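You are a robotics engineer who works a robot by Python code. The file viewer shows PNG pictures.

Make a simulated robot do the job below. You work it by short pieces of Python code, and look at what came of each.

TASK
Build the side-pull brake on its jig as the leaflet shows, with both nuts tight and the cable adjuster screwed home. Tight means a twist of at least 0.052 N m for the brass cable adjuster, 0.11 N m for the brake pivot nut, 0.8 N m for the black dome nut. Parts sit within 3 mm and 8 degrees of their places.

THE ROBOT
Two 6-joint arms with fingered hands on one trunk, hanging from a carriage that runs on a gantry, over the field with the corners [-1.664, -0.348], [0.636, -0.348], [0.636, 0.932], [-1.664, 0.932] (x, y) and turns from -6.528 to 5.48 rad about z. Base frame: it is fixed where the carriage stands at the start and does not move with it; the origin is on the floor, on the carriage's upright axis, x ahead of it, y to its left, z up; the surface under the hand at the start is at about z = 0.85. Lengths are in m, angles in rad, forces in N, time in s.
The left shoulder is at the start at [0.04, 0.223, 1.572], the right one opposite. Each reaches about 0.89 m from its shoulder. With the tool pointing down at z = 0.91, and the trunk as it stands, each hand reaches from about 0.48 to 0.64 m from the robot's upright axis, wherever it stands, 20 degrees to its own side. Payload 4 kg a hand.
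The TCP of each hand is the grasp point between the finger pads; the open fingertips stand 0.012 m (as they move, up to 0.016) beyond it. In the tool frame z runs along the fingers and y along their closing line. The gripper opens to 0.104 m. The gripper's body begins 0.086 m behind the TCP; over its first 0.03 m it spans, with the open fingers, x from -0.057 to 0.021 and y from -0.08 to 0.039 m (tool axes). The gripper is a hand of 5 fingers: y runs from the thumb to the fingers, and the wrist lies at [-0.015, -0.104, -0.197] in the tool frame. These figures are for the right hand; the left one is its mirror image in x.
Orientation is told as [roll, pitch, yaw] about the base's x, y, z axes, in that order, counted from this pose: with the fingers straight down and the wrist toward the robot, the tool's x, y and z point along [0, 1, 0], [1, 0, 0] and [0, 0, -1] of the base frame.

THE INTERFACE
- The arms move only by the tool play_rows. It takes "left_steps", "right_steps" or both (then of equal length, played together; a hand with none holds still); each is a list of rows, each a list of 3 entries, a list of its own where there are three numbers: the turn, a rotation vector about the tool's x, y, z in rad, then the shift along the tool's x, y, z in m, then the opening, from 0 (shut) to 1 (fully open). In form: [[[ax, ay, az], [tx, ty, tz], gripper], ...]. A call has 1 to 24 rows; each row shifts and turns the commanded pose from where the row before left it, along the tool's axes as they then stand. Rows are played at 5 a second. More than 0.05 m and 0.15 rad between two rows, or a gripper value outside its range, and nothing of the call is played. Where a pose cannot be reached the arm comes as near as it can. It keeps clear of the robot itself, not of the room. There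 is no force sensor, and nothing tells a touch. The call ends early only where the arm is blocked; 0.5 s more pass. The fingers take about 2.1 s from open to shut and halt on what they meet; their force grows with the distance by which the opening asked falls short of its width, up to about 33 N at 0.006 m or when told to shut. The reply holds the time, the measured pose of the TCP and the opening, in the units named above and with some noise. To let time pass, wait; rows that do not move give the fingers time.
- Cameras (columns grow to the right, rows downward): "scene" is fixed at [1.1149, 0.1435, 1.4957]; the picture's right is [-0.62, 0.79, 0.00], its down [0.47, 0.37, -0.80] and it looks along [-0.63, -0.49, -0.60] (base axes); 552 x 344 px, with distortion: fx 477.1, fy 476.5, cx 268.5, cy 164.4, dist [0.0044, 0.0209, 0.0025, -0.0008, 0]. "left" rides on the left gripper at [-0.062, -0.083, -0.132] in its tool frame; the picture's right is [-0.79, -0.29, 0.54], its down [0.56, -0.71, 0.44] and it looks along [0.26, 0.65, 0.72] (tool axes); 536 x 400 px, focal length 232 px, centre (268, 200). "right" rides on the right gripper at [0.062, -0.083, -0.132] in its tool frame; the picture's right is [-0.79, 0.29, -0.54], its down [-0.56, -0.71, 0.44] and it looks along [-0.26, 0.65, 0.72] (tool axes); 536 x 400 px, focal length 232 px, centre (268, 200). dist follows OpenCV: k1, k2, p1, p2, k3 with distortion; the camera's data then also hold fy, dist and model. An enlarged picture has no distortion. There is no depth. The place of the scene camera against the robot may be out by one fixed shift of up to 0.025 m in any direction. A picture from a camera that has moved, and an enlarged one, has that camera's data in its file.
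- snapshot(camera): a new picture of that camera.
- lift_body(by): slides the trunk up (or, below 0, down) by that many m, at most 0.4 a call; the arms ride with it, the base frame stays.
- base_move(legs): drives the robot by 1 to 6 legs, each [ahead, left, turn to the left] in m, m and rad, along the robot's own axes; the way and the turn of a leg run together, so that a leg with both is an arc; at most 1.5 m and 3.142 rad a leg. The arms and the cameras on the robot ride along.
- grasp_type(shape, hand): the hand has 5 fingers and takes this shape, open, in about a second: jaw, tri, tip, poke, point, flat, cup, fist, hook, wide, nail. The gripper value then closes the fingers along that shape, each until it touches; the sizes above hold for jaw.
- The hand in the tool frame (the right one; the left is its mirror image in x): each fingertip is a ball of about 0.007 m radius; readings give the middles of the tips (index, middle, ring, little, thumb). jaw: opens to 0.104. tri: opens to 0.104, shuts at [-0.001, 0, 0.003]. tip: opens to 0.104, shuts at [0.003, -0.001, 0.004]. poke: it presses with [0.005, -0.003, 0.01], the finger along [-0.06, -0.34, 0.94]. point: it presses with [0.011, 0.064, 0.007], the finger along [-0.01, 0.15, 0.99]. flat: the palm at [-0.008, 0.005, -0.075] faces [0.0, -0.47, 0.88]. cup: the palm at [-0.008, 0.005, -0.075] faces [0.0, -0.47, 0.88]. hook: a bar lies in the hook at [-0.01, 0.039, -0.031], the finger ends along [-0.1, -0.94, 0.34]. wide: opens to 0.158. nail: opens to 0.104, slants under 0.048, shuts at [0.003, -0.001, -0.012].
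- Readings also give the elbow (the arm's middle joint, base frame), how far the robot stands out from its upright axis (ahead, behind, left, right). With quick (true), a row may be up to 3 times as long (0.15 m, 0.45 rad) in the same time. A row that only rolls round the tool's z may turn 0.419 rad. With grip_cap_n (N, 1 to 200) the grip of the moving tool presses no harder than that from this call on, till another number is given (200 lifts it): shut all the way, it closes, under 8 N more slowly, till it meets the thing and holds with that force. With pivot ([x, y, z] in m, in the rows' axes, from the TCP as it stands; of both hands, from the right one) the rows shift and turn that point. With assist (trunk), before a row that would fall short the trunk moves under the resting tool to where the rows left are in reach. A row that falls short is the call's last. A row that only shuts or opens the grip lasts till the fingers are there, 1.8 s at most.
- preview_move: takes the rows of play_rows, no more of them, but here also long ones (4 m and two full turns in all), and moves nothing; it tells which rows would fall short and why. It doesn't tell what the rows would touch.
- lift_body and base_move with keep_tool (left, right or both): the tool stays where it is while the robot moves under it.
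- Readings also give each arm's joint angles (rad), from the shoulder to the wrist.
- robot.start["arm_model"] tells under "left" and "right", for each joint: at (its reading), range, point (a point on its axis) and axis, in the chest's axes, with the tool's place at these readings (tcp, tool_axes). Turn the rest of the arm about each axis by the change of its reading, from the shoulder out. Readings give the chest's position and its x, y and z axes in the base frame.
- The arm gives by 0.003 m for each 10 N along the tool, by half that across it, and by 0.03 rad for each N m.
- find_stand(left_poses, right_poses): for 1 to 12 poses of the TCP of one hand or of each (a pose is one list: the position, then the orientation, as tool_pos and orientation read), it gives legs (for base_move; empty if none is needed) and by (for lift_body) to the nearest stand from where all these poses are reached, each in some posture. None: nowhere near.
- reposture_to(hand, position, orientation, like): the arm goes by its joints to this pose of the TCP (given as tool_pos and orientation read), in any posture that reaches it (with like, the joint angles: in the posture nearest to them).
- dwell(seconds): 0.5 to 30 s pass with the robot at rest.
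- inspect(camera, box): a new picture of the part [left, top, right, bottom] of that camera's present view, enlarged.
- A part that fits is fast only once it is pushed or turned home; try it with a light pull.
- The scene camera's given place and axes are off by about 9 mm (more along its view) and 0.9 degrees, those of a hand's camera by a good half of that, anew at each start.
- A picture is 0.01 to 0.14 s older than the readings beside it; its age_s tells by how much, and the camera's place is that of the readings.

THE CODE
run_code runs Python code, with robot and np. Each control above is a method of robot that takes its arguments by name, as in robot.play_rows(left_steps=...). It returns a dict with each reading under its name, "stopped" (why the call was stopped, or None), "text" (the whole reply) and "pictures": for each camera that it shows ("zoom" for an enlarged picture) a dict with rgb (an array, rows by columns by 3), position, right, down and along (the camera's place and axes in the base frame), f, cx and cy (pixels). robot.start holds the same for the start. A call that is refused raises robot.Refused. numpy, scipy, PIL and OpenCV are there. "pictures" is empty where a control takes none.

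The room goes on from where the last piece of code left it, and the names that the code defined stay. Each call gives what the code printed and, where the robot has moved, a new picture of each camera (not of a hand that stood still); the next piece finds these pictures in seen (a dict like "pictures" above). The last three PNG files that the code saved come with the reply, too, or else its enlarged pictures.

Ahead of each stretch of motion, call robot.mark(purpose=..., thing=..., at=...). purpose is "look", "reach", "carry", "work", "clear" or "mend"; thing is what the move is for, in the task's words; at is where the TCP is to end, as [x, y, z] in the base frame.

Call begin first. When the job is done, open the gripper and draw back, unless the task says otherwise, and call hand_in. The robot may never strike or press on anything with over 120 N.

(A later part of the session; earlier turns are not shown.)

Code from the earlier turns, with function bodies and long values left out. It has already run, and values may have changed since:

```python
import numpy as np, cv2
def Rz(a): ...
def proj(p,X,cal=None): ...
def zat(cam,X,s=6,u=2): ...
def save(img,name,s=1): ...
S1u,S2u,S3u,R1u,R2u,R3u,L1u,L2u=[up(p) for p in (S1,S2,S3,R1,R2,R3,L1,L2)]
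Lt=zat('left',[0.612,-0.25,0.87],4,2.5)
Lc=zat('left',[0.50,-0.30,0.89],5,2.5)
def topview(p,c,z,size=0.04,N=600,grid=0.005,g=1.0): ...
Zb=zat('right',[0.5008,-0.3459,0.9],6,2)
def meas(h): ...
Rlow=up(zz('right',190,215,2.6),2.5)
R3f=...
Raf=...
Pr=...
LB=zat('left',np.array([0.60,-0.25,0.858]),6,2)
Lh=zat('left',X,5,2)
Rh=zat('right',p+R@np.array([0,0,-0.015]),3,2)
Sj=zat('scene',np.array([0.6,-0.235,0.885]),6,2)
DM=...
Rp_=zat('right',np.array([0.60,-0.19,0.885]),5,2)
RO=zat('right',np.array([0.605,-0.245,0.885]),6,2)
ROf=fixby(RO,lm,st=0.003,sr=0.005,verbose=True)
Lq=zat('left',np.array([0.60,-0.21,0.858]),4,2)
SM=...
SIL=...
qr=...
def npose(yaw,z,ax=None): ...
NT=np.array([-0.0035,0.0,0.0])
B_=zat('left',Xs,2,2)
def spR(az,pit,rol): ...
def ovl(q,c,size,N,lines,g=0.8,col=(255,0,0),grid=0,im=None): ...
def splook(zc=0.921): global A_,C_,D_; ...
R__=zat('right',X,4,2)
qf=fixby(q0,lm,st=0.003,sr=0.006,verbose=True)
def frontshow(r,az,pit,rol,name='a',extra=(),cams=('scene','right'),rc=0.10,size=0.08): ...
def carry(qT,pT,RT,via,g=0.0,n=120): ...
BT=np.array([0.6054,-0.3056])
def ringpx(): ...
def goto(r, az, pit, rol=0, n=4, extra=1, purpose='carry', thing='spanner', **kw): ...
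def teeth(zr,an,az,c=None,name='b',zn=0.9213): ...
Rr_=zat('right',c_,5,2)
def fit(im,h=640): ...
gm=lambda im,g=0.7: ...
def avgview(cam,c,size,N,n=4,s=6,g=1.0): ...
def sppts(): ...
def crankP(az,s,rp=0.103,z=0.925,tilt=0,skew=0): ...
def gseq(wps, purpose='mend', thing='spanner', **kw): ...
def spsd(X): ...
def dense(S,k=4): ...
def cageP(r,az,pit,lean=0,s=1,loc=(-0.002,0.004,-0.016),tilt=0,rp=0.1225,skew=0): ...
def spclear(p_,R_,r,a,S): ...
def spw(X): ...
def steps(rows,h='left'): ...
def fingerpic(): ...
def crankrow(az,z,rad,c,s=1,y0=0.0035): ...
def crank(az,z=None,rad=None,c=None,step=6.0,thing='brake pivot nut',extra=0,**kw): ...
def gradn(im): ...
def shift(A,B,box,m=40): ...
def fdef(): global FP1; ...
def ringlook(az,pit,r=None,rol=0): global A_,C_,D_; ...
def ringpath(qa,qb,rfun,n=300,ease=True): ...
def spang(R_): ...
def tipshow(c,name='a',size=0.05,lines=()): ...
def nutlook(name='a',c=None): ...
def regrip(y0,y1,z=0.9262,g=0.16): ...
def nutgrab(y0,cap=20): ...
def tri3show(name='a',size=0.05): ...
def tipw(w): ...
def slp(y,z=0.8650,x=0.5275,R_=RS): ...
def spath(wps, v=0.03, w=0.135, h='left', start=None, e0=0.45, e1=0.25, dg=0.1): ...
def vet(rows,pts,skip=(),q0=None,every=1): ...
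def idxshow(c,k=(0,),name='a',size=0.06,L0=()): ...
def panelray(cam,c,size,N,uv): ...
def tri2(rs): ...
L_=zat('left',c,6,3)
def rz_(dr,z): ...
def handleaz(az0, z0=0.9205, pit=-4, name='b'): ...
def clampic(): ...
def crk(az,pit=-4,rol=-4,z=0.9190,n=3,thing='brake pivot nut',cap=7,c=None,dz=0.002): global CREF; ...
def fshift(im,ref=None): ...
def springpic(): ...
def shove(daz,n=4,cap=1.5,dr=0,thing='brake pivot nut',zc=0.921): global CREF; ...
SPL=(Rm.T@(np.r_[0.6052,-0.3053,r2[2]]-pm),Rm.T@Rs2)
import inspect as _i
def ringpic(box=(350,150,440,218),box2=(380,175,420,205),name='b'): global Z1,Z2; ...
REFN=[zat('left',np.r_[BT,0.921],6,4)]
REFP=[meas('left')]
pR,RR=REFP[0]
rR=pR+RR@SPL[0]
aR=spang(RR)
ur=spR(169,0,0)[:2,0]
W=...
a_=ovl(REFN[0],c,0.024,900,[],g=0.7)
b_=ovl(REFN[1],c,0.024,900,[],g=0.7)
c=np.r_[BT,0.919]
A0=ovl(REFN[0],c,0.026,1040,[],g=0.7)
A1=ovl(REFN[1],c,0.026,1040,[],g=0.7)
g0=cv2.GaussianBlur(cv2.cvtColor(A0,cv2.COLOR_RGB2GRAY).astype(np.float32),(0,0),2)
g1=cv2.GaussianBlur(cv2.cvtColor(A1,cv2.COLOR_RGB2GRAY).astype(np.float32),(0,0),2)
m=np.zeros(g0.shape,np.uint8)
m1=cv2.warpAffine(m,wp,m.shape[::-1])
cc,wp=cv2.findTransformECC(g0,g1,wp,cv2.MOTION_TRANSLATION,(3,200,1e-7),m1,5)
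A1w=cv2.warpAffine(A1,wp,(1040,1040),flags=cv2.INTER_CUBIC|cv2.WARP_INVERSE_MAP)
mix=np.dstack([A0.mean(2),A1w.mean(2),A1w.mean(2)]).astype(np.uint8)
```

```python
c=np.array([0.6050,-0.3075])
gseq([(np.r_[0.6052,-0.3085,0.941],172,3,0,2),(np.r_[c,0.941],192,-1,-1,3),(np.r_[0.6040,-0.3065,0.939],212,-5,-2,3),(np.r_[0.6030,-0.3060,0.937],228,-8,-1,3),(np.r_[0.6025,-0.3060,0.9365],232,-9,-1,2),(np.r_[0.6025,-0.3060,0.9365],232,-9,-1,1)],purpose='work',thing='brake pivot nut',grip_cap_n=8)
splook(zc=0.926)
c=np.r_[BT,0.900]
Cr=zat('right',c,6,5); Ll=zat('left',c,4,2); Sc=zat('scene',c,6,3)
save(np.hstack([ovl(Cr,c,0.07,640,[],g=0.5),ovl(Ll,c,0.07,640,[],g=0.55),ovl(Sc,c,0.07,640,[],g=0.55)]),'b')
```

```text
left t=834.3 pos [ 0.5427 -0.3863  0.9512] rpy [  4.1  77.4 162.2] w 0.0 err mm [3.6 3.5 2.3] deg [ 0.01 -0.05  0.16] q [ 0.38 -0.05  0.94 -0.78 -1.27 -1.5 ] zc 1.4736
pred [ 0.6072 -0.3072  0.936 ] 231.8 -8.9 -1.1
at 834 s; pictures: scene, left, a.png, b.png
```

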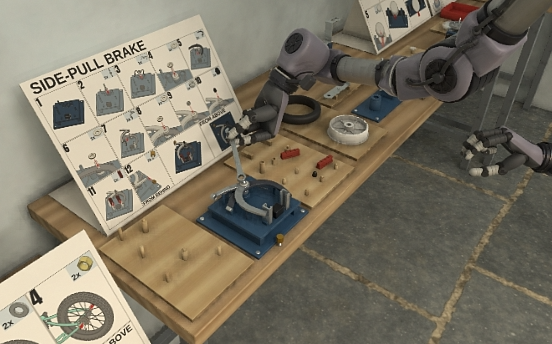

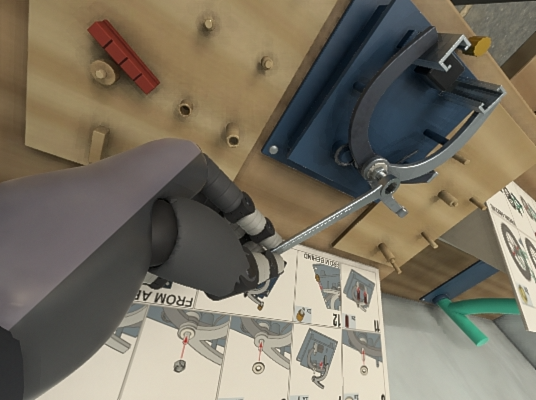

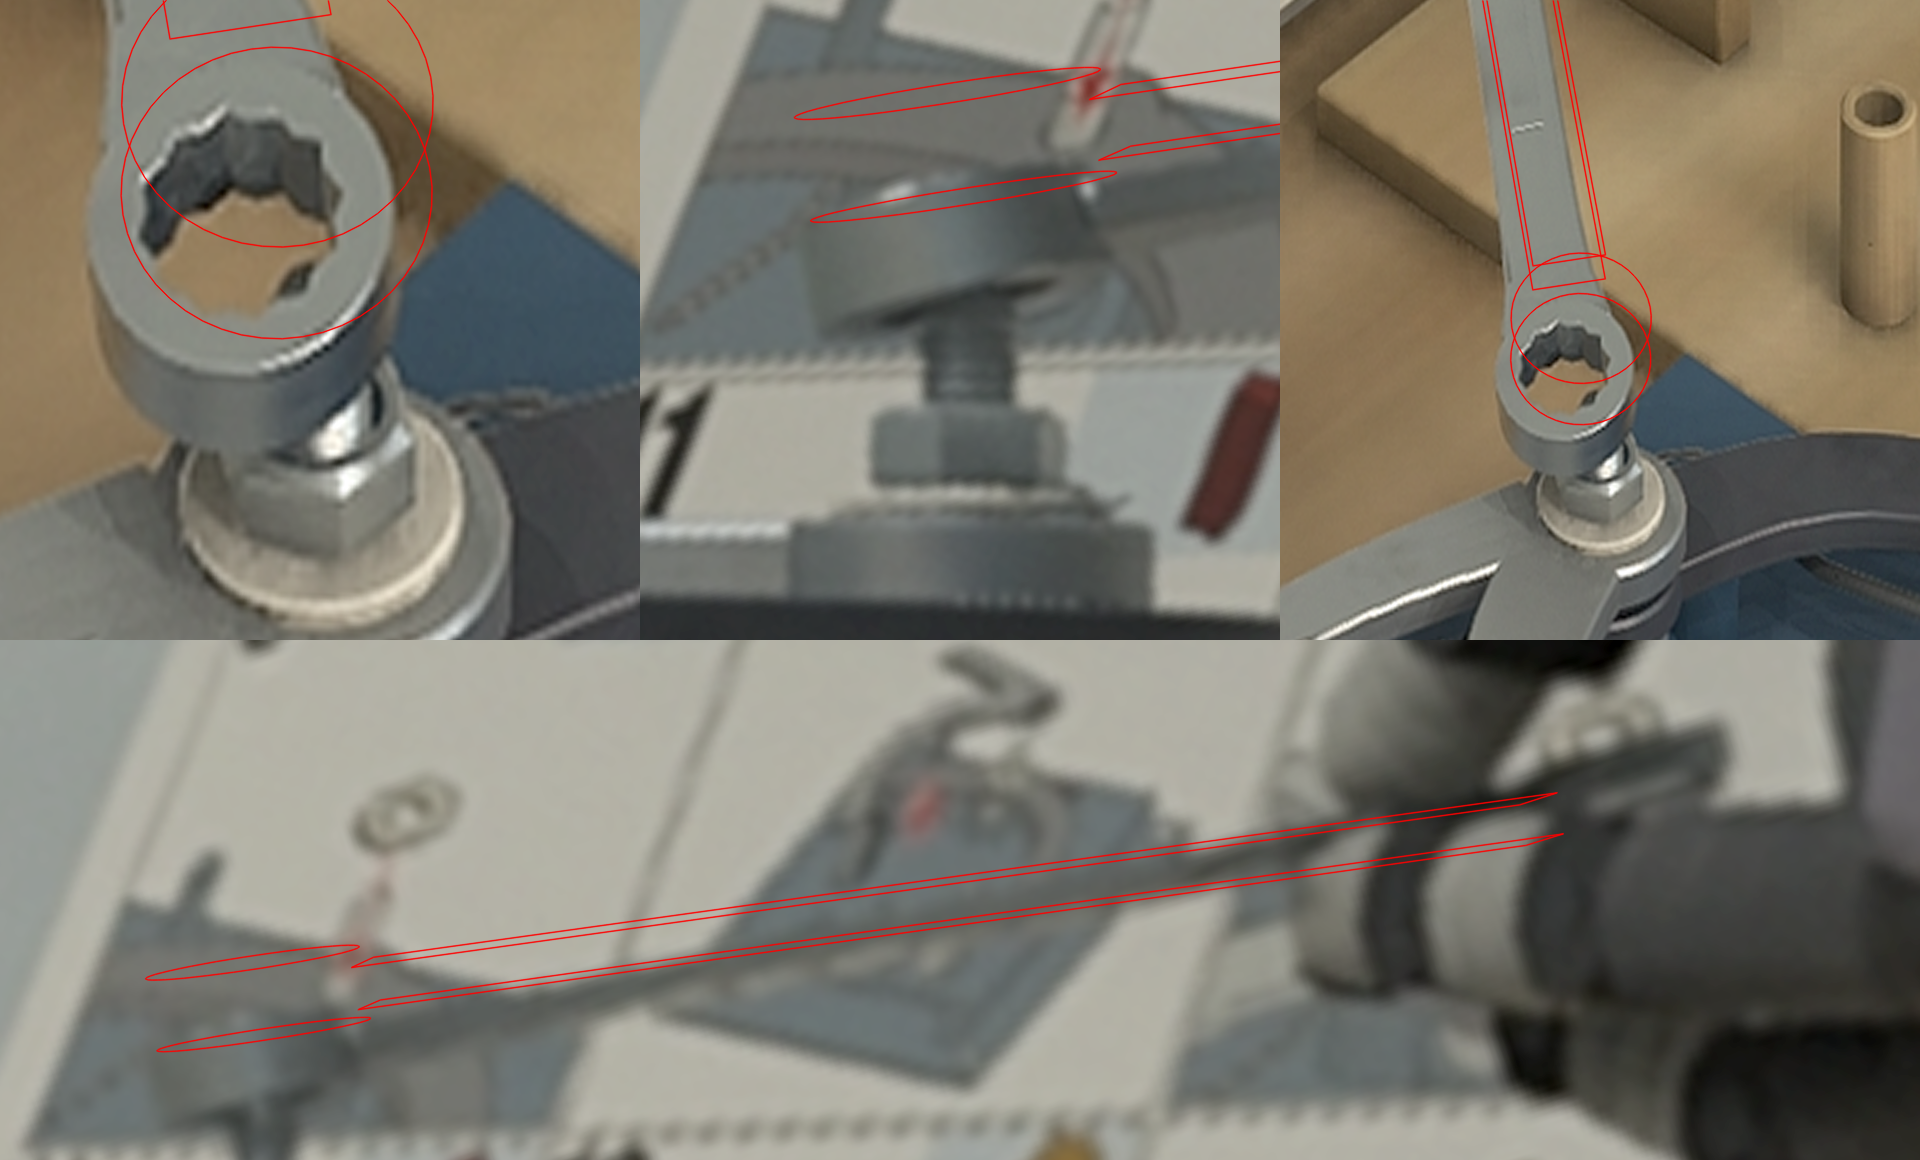

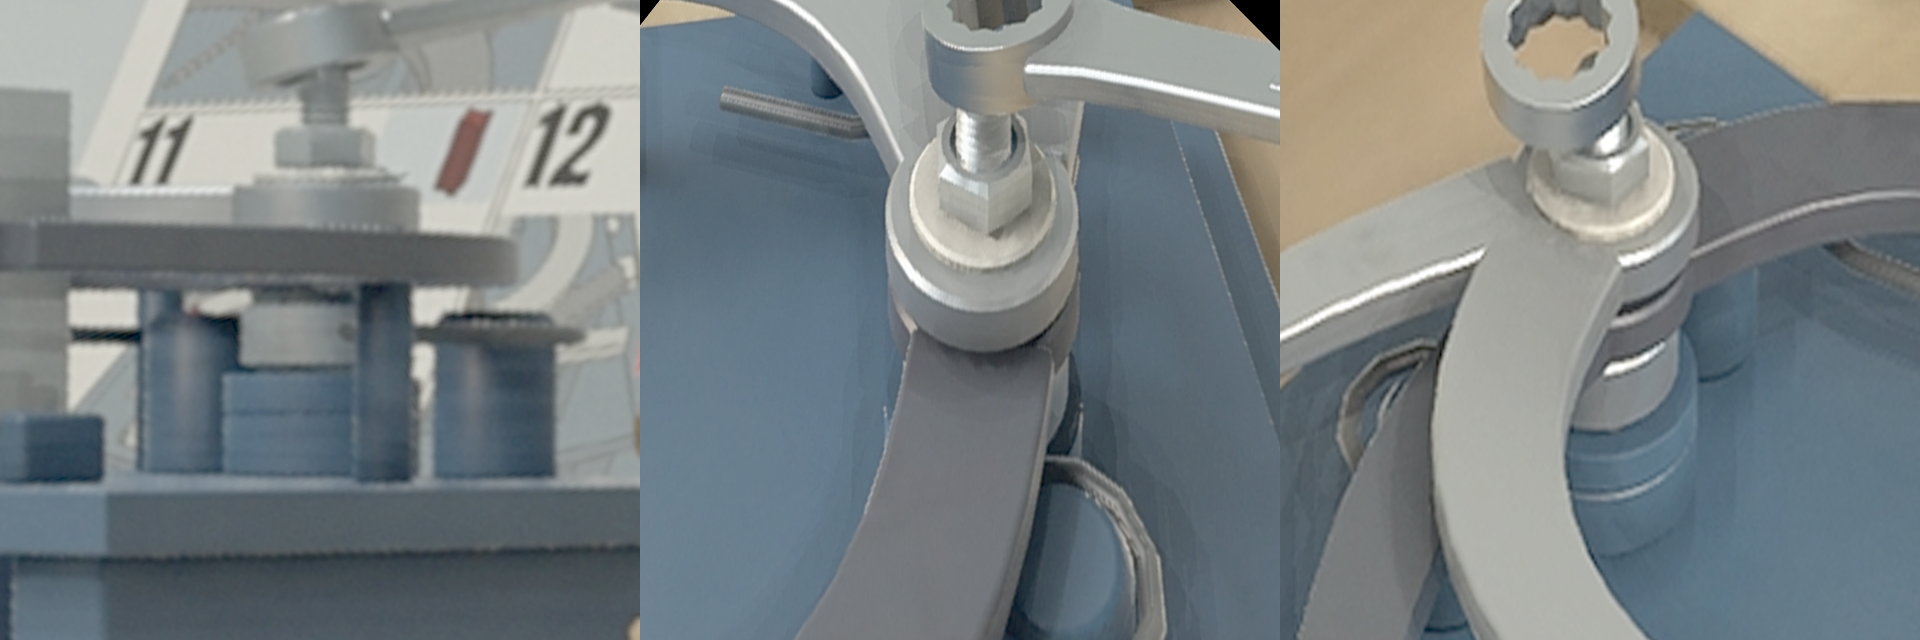

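```python
c=np.r_[BT,0.900]
cands=[]
for k,v in list(globals().items()):
    if isinstance(v,dict) and 'rgb' in v and 'position' in v:
        try:
            px=np.array(proj(v,c)).ravel()[:2]; H_,W_=v['rgb'].shape[:2]; dist=np.linalg.norm(np.array(v['position'])-c)
            if 0<px[0]<W_ and 0<px[1]<H_: cands.append((k,np.round(v['position'],3).tolist(),round(dist/v['f']*1000,2)))
        except Exception as e: pass
for x in cands: print(x)
```

```text
('S1', [1.115, 0.144, 1.496], np.float64(0.47))
('S2', [1.115, 0.144, 1.496], np.float64(0.38))
('S1u', [1.115, 0.144, 1.496], np.float64(0.19))
('S2u', [1.115, 0.144, 1.496], np.float64(0.19))
('R1u', [0.289, -0.412, 1.261], np.float64(0.39))
('R2u', [0.289, -0.412, 1.261], np.float64(0.24))
('R3u', [0.289, -0.412, 1.261], np.float64(0.14))
('sc', [1.115, 0.144, 1.496], np.float64(1.89))
('Lt', [0.613, 0.123, 0.925], np.float64(0.19))
('Lc', [0.613, 0.123, 0.925], np.float64(0.15))
('Pr', [0.535, -0.371, 1.062], np.float64(0.16))
('L', [0.613, 0.123, 0.925], np.float64(1.85))
('Rlow', [0.611, -0.101, 0.933], np.float64(0.14))
('R3f', [0.289, -0.413, 1.261], np.float64(0.14))
('Raf', [0.512, -0.302, 1.162], np.float64(0.18))
('LB', [0.613, 0.123, 0.925], np.float64(0.15))
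('RF', [0.524, -0.367, 1.067], np.float64(0.85))
('Sh', [1.115, 0.144, 1.496], np.float64(0.24))
('Lh', [0.613, 0.123, 0.925], np.float64(0.19))
('Rh', [0.524, -0.367, 1.067], np.float64(0.14))
('Sc', [1.115, 0.144, 1.496], np.float64(0.11))
('Sj', [1.115, 0.144, 1.496], np.float64(0.16))
('S_', [1.115, 0.144, 1.496], np.float64(0.24))
('SVfull', [0.469, -0.311, 1.083], np.float64(0.98))
('Rp_', [0.288, 0.157, 0.896], np.float64(0.24))
('RO', [0.288, 0.157, 0.896], np.float64(0.2))
('ROf', [0.285, 0.165, 0.897], np.float64(0.21))
('Lq', [0.646, -0.069, 0.837], np.float64(0.13))
('A_', [1.115, 0.144, 1.496], np.float64(0.16))
('B_', [0.457, -0.272, 1.052], np.float64(0.23))
('qs', [1.115, 0.144, 1.496], np.float64(0.16))
('SSw', [1.115, 0.144, 1.496], np.float64(0.3))
('C_', [0.191, 0.163, 0.897], np.float64(0.23))
('Bf', [0.457, -0.272, 1.053], np.float64(0.23))
('qr', [0.285, 0.165, 0.897], np.float64(0.2))
('D_', [0.191, 0.163, 0.897], np.float64(0.45))
('L_', [0.514, -0.219, 1.03], np.float64(0.04))
('R__', [0.285, 0.165, 0.897], np.float64(0.31))
('FROZ0', [0.285, 0.165, 0.897], np.float64(0.21))
('qf', [0.191, 0.163, 0.897], np.float64(0.23))
('Ll', [0.463, -0.287, 1.059], np.float64(0.12))
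('Rr_', [0.191, 0.163, 0.897], np.float64(0.27))
('Z2', [0.472, -0.286, 1.058], np.float64(0.07))
('Cr', [0.191, 0.163, 0.897], np.float64(0.09))
at 834 s; pictures: none, as the robot has not moved
```

```python
c=np.r_[BT,0.905]
now=zat('right',c,6,6)
L1_=[ovl(v,c,0.05,480,[],g=0.55) for v in (Rp_,RO,ROf,qr,R__,qf,Rr_,now)]
save(np.vstack([np.hstack(L1_[:4]),np.hstack(L1_[4:])]),'a')
L2_=[ovl(v,c,0.06,480,[],g=0.6) for v in (LB,Lh,Rh,Rlow,Lq,B_,L_,Sj)]
save(np.vstack([np.hstack(L2_[:4]),np.hstack(L2_[4:])]),'b')
```

```text
at 834 s; pictures: a.png, b.png
```

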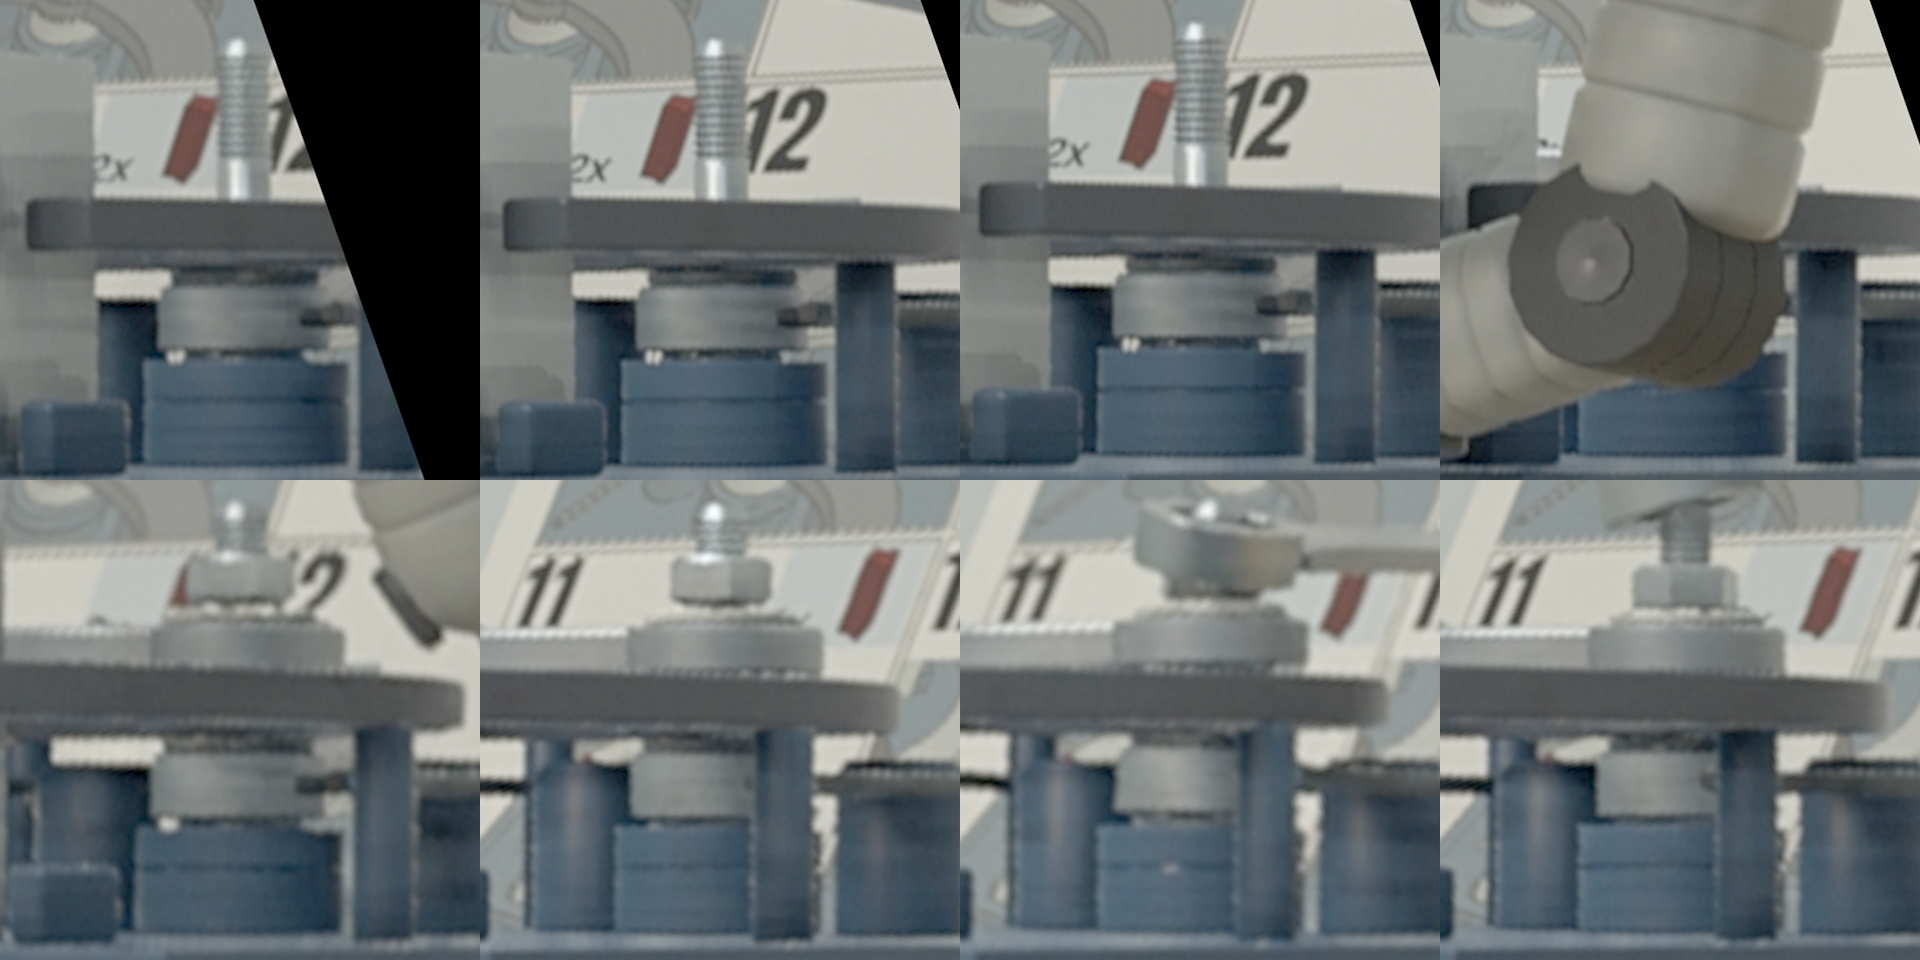

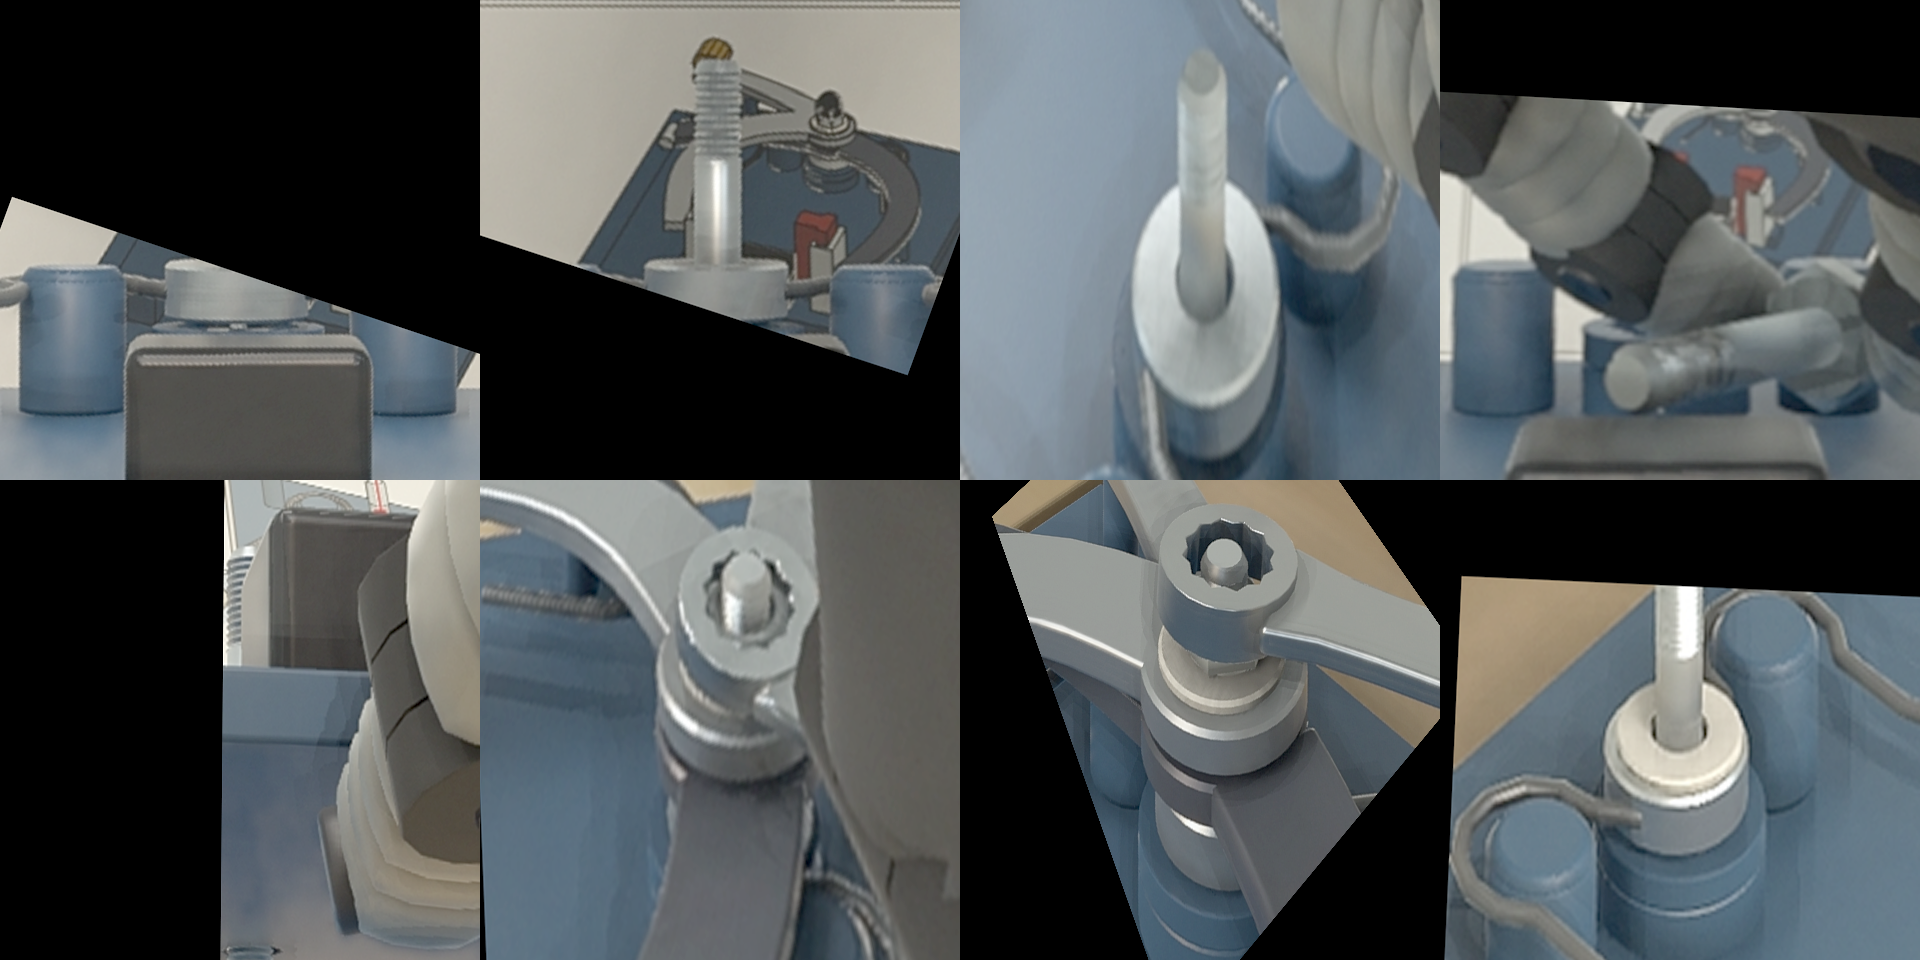

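```python
c=np.r_[BT,0.893]
L1_=[ovl(v,c,0.045,480,[],g=0.55) for v in (R3u,R3f,Raf,Pr,S1u,S2u,Lt,Lc)]
save(np.vstack([np.hstack(L1_[:4]),np.hstack(L1_[4:])]),'a')
save(np.hstack([fit(gm(Zb['rgb'],0.7),480),fit(gm(Rlow['rgb'],0.7),480)]),'b')
z=list(robot.inspect(camera='scene',box=[40,70,160,145])['pictures'].values())[0]; save(fit(z['rgb'],1000),'c')
```

```text
at 834 s; pictures: a.png, b.png, c.png
```

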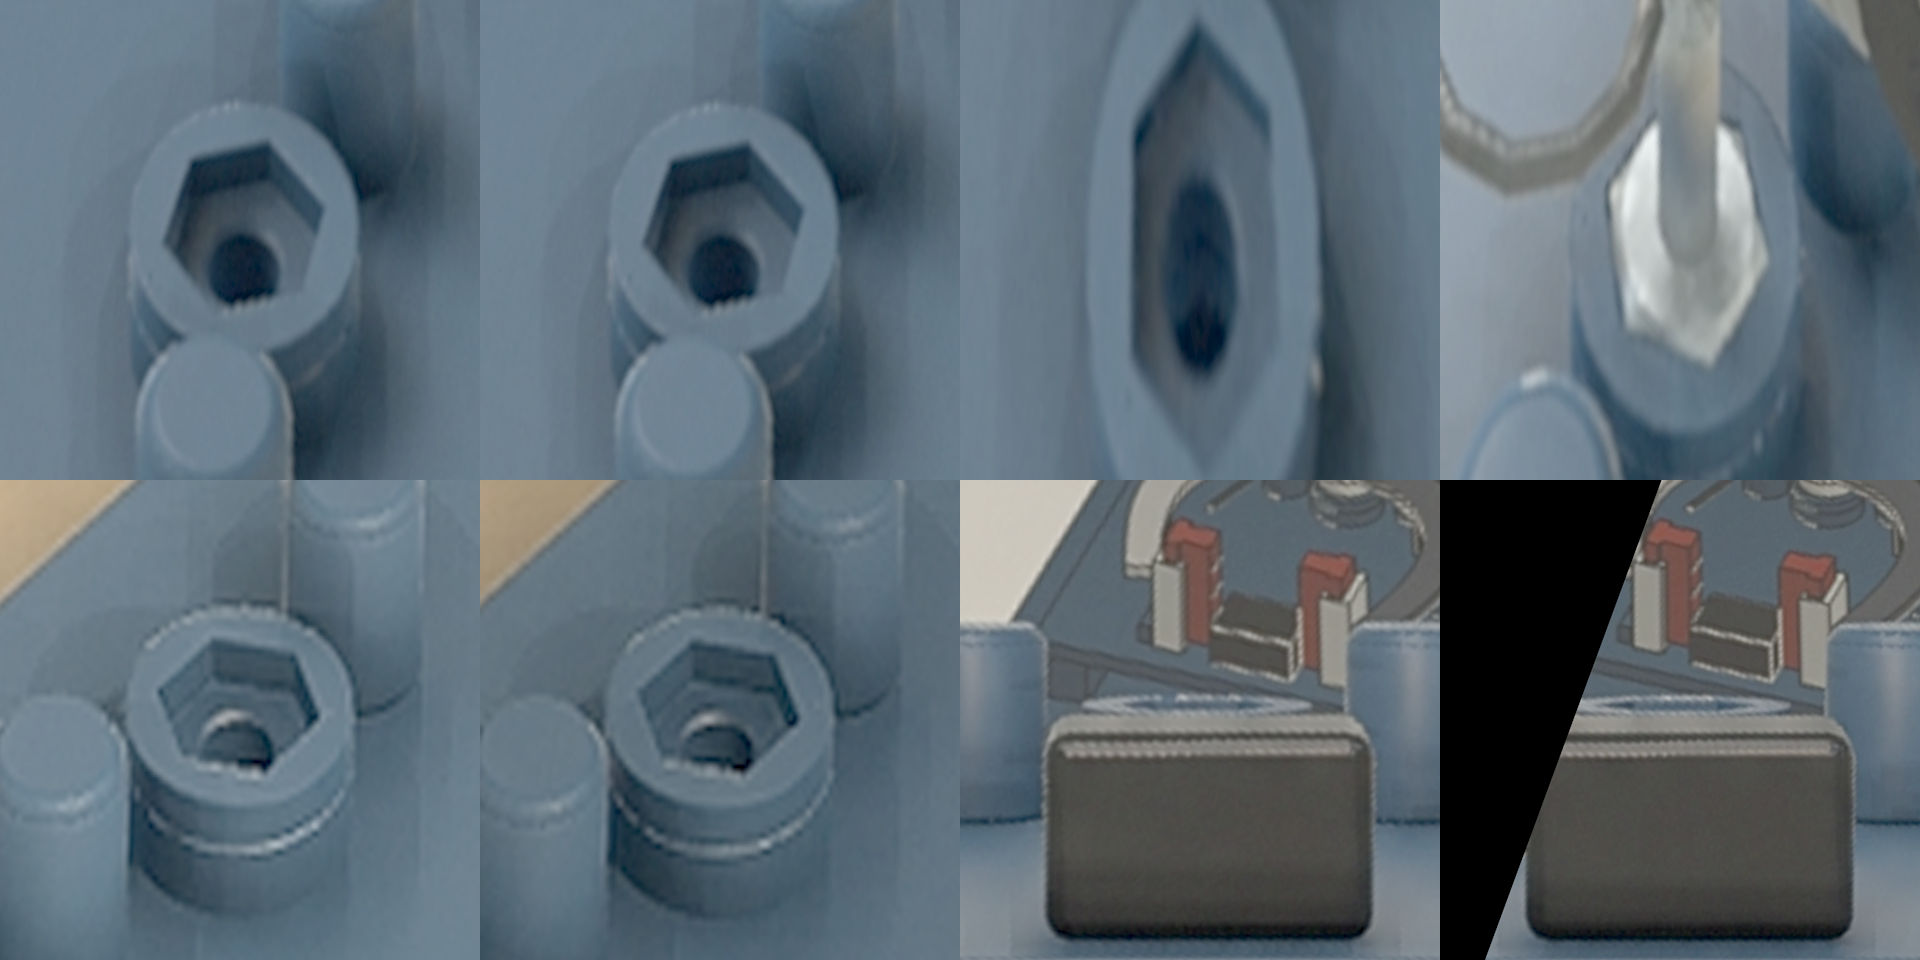

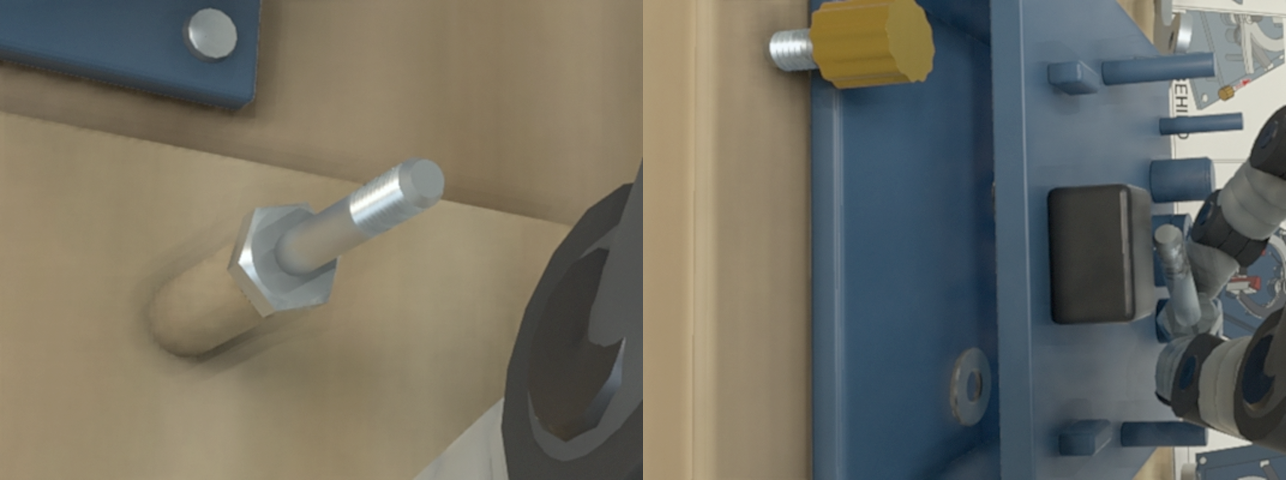

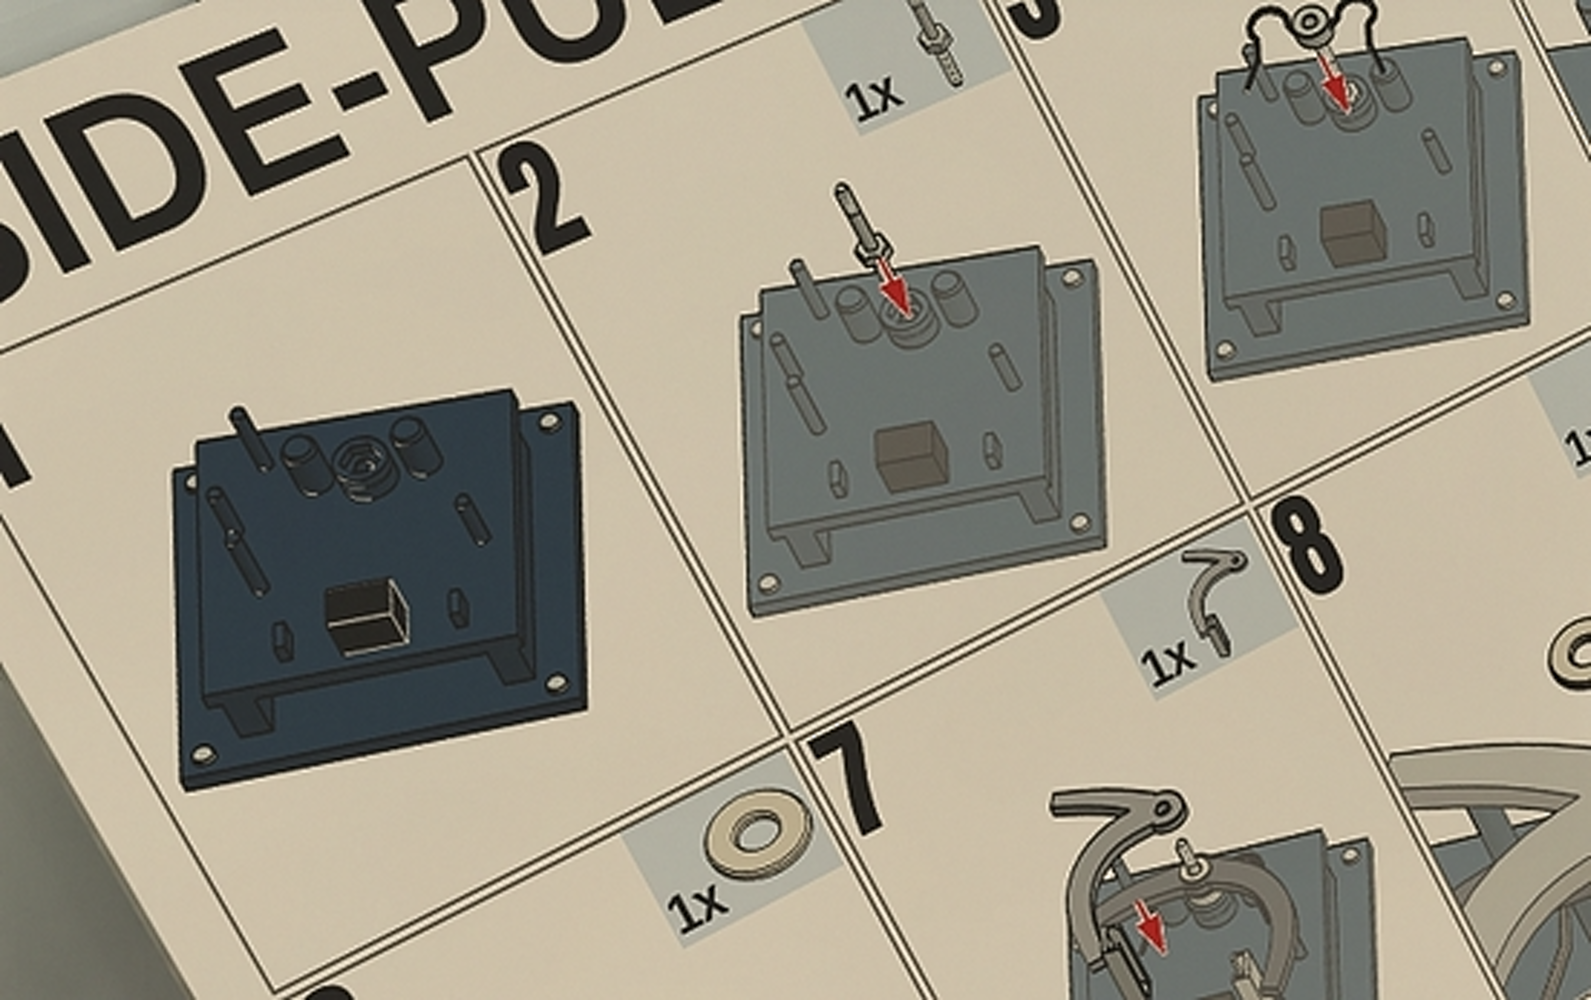

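```python
c=np.r_[BT,0.921]
save(np.hstack([ovl(Lh,c,0.018,640,[],g=0.7),ovl(Lq,np.r_[0.6054,-0.3056,0.921],0.06,640,[],g=0.7),ovl(REFN[0],np.r_[BT,0.924],0.011,640,[],g=0.9)]),'a')
save(np.hstack([fit(gm(Lq['rgb'],0.7),700),ovl(L_,np.r_[BT,0.895],0.03,700,[],g=0.5)]),'b')
```

```text
at 834 s; pictures: a.png, b.png
```

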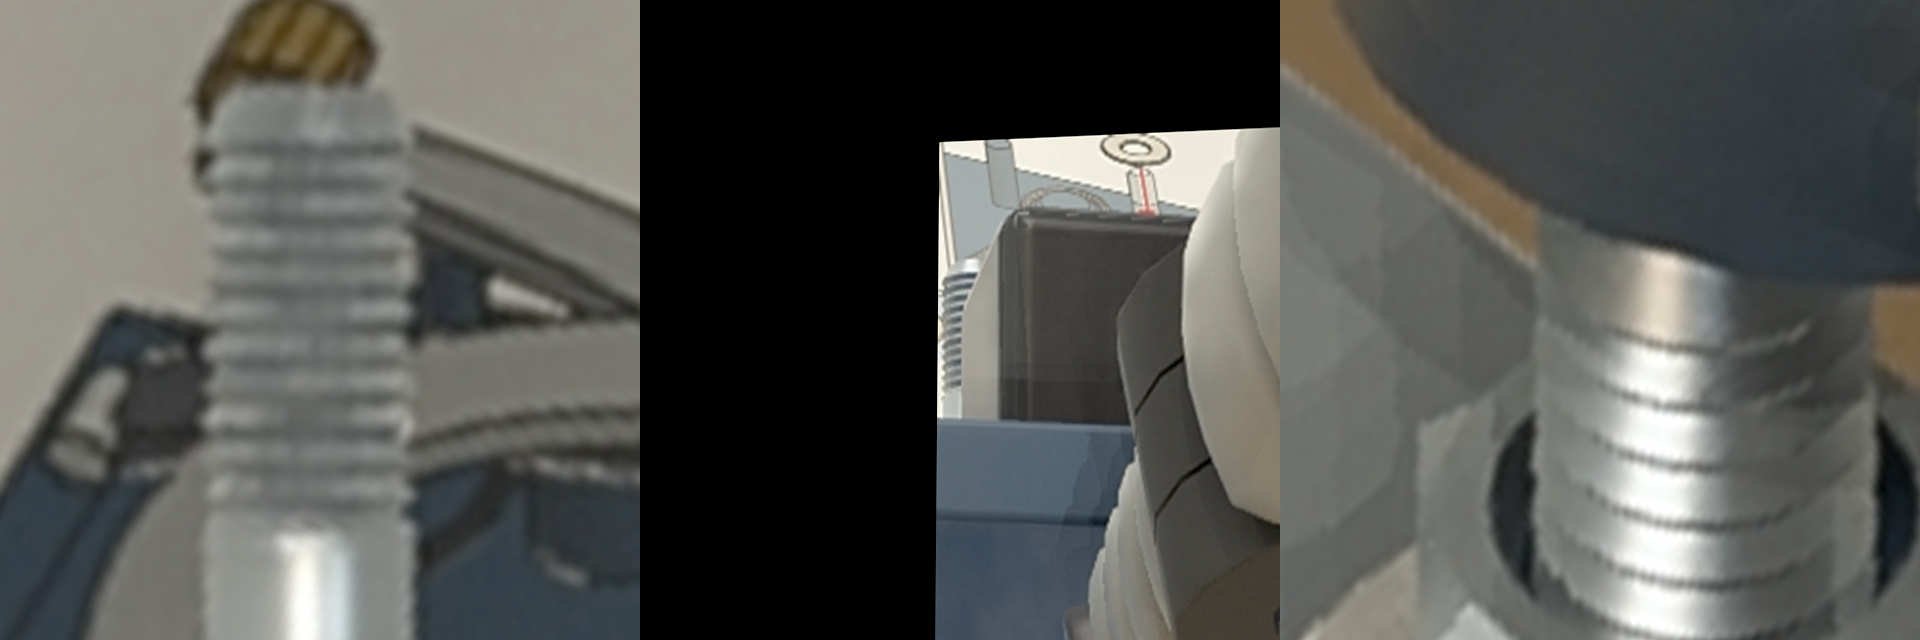

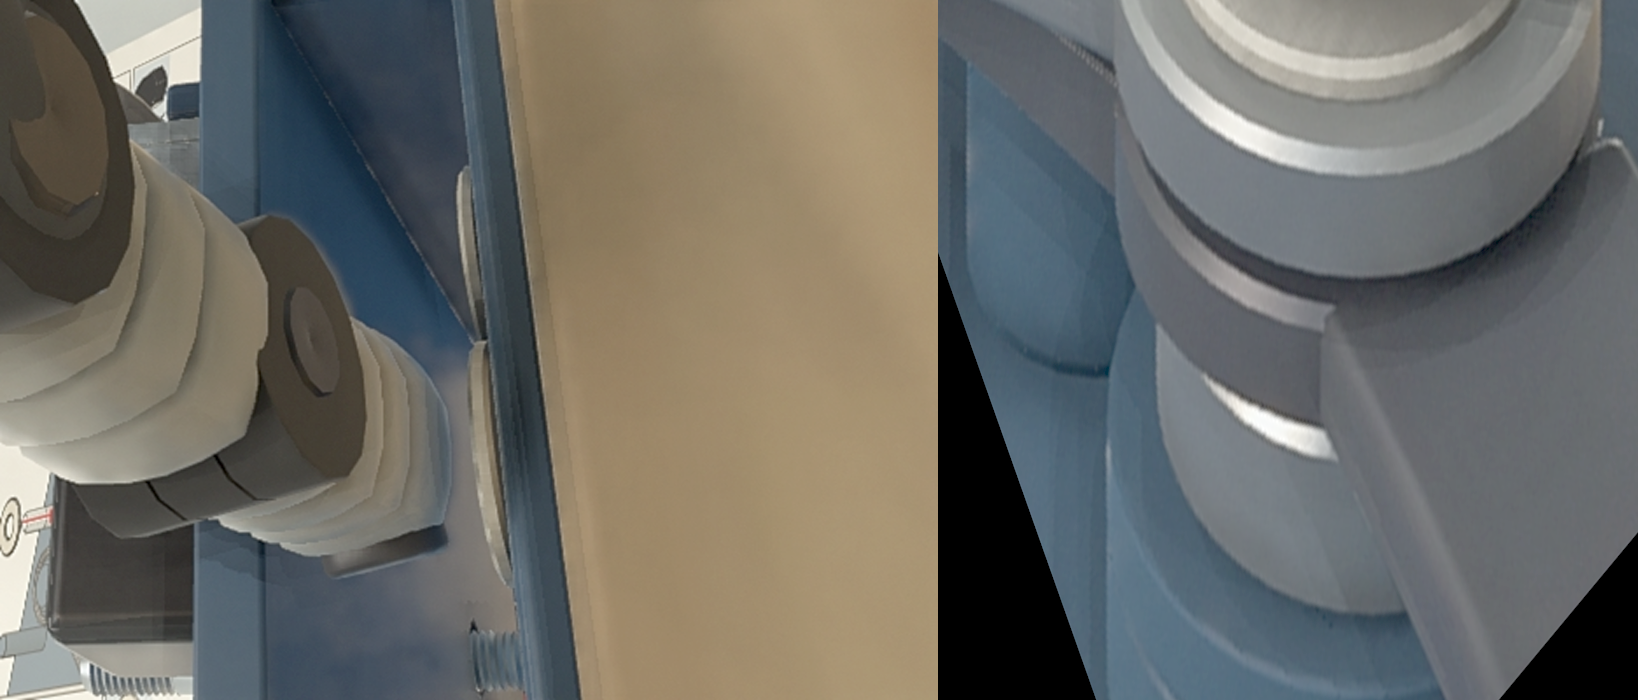

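```python
print(type(DM),type(SM),type(SIL)); print([np.array(x).shape for x in DM] if isinstance(DM,list) else DM)
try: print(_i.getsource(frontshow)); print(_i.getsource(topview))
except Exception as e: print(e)
c=np.r_[0.605,-0.26,0.912]
Sx_=zat('scene',c,5,2); Rx2=zat('right',c,6,3); Lx2=zat('left',c,2.5,1)
LL=(list(DM)+list(SM)) if isinstance(DM,list) else []
save(np.hstack([ovl(Sx_,c,0.14,900,LL,g=0.7),ovl(Rx2,c,0.14,900,LL,g=0.7)]),'a')
```

```text
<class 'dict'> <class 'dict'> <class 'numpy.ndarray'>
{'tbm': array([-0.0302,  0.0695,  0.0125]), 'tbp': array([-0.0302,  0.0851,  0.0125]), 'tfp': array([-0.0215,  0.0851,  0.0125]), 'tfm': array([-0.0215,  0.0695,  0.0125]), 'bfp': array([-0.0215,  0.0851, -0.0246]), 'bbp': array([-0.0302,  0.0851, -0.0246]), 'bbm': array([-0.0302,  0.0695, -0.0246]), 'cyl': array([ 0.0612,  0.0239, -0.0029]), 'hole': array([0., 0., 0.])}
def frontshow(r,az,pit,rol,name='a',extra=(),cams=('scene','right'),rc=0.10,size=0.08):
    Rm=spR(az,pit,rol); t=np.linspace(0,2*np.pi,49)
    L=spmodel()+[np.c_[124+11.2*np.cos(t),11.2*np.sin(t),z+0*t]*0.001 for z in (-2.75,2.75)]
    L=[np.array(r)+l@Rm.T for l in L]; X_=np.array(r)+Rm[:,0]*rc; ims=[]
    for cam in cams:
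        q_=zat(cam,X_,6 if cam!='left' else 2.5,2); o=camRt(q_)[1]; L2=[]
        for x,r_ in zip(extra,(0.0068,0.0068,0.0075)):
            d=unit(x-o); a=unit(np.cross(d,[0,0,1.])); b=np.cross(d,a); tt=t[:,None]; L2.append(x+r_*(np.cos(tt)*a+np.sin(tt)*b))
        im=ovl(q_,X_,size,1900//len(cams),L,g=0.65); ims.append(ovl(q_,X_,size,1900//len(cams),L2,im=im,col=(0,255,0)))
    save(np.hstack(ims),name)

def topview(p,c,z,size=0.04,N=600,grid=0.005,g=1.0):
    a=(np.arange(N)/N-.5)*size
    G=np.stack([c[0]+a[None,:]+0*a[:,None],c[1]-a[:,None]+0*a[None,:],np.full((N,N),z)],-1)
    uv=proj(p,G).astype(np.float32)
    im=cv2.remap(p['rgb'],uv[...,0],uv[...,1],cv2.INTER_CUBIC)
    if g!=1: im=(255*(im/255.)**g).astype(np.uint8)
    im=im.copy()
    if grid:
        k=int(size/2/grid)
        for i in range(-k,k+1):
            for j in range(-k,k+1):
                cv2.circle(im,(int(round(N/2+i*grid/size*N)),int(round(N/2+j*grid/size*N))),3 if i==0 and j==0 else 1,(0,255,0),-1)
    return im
at 834 s; pictures: a.png
```

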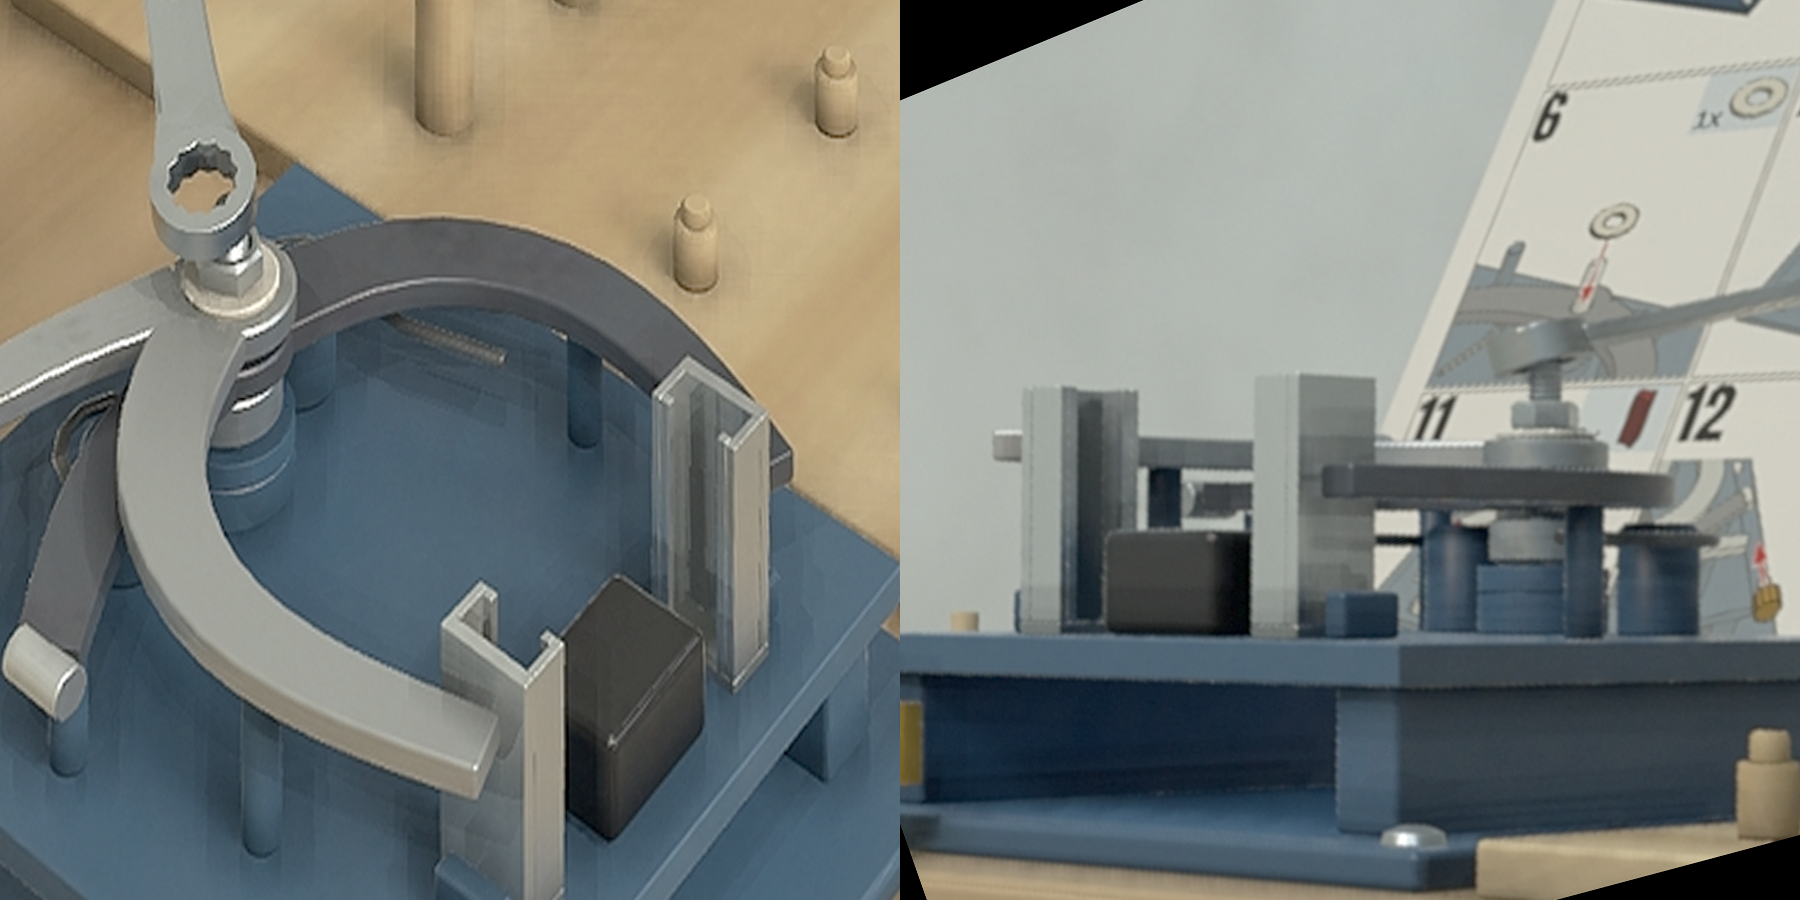

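```python
print(SM)
def holdshow(pics,name='a',a_d=0,a_s=0,N=640,size=0.09):
    ims=[]; c=np.r_[0.605,-0.228]
    for P_ in pics:
        im=topview(P_,c,0.921,size,N,0,0.7)
        for M_,a_ in ((DM,a_d),(SM,a_s)):
            q=np.array([M_[k][:2] for k in ('tbm','tbp','tfp','tfm')])@Rz(np.radians(a_))[:2,:2].T+BT
            px=np.c_[(q[:,0]-c[0])/size*N+N/2,-(q[:,1]-c[1])/size*N+N/2]
            cv2.polylines(im,[np.round(px*16).astype(np.int32)],True,(255,0,0),1,cv2.LINE_AA,4)
        ims.append(im)
    save(np.hstack(ims),name)
try:
    holdshow([zat('scene',np.r_[0.605,-0.228,0.921],6,2),zat('left',np.r_[0.605,-0.228,0.921],3,1)],N=900)
except Exception as e: print(e)
```

```text
{'tfp': array([0.0214, 0.0852, 0.0058]), 'tbp': array([0.0303, 0.0852, 0.0058]), 'tbm': array([0.0303, 0.0695, 0.0058]), 'tfm': array([0.0214, 0.0695, 0.0058]), 'bfm': array([ 0.0214,  0.0695, -0.0317]), 'bfp': array([ 0.0214,  0.0852, -0.0317]), 'bbm': array([ 0.0303,  0.0695, -0.0317]), 'bbp': array([ 0.0303,  0.0852, -0.0317]), 'hole': array([0., 0., 0.])}
at 834 s; pictures: a.png
```

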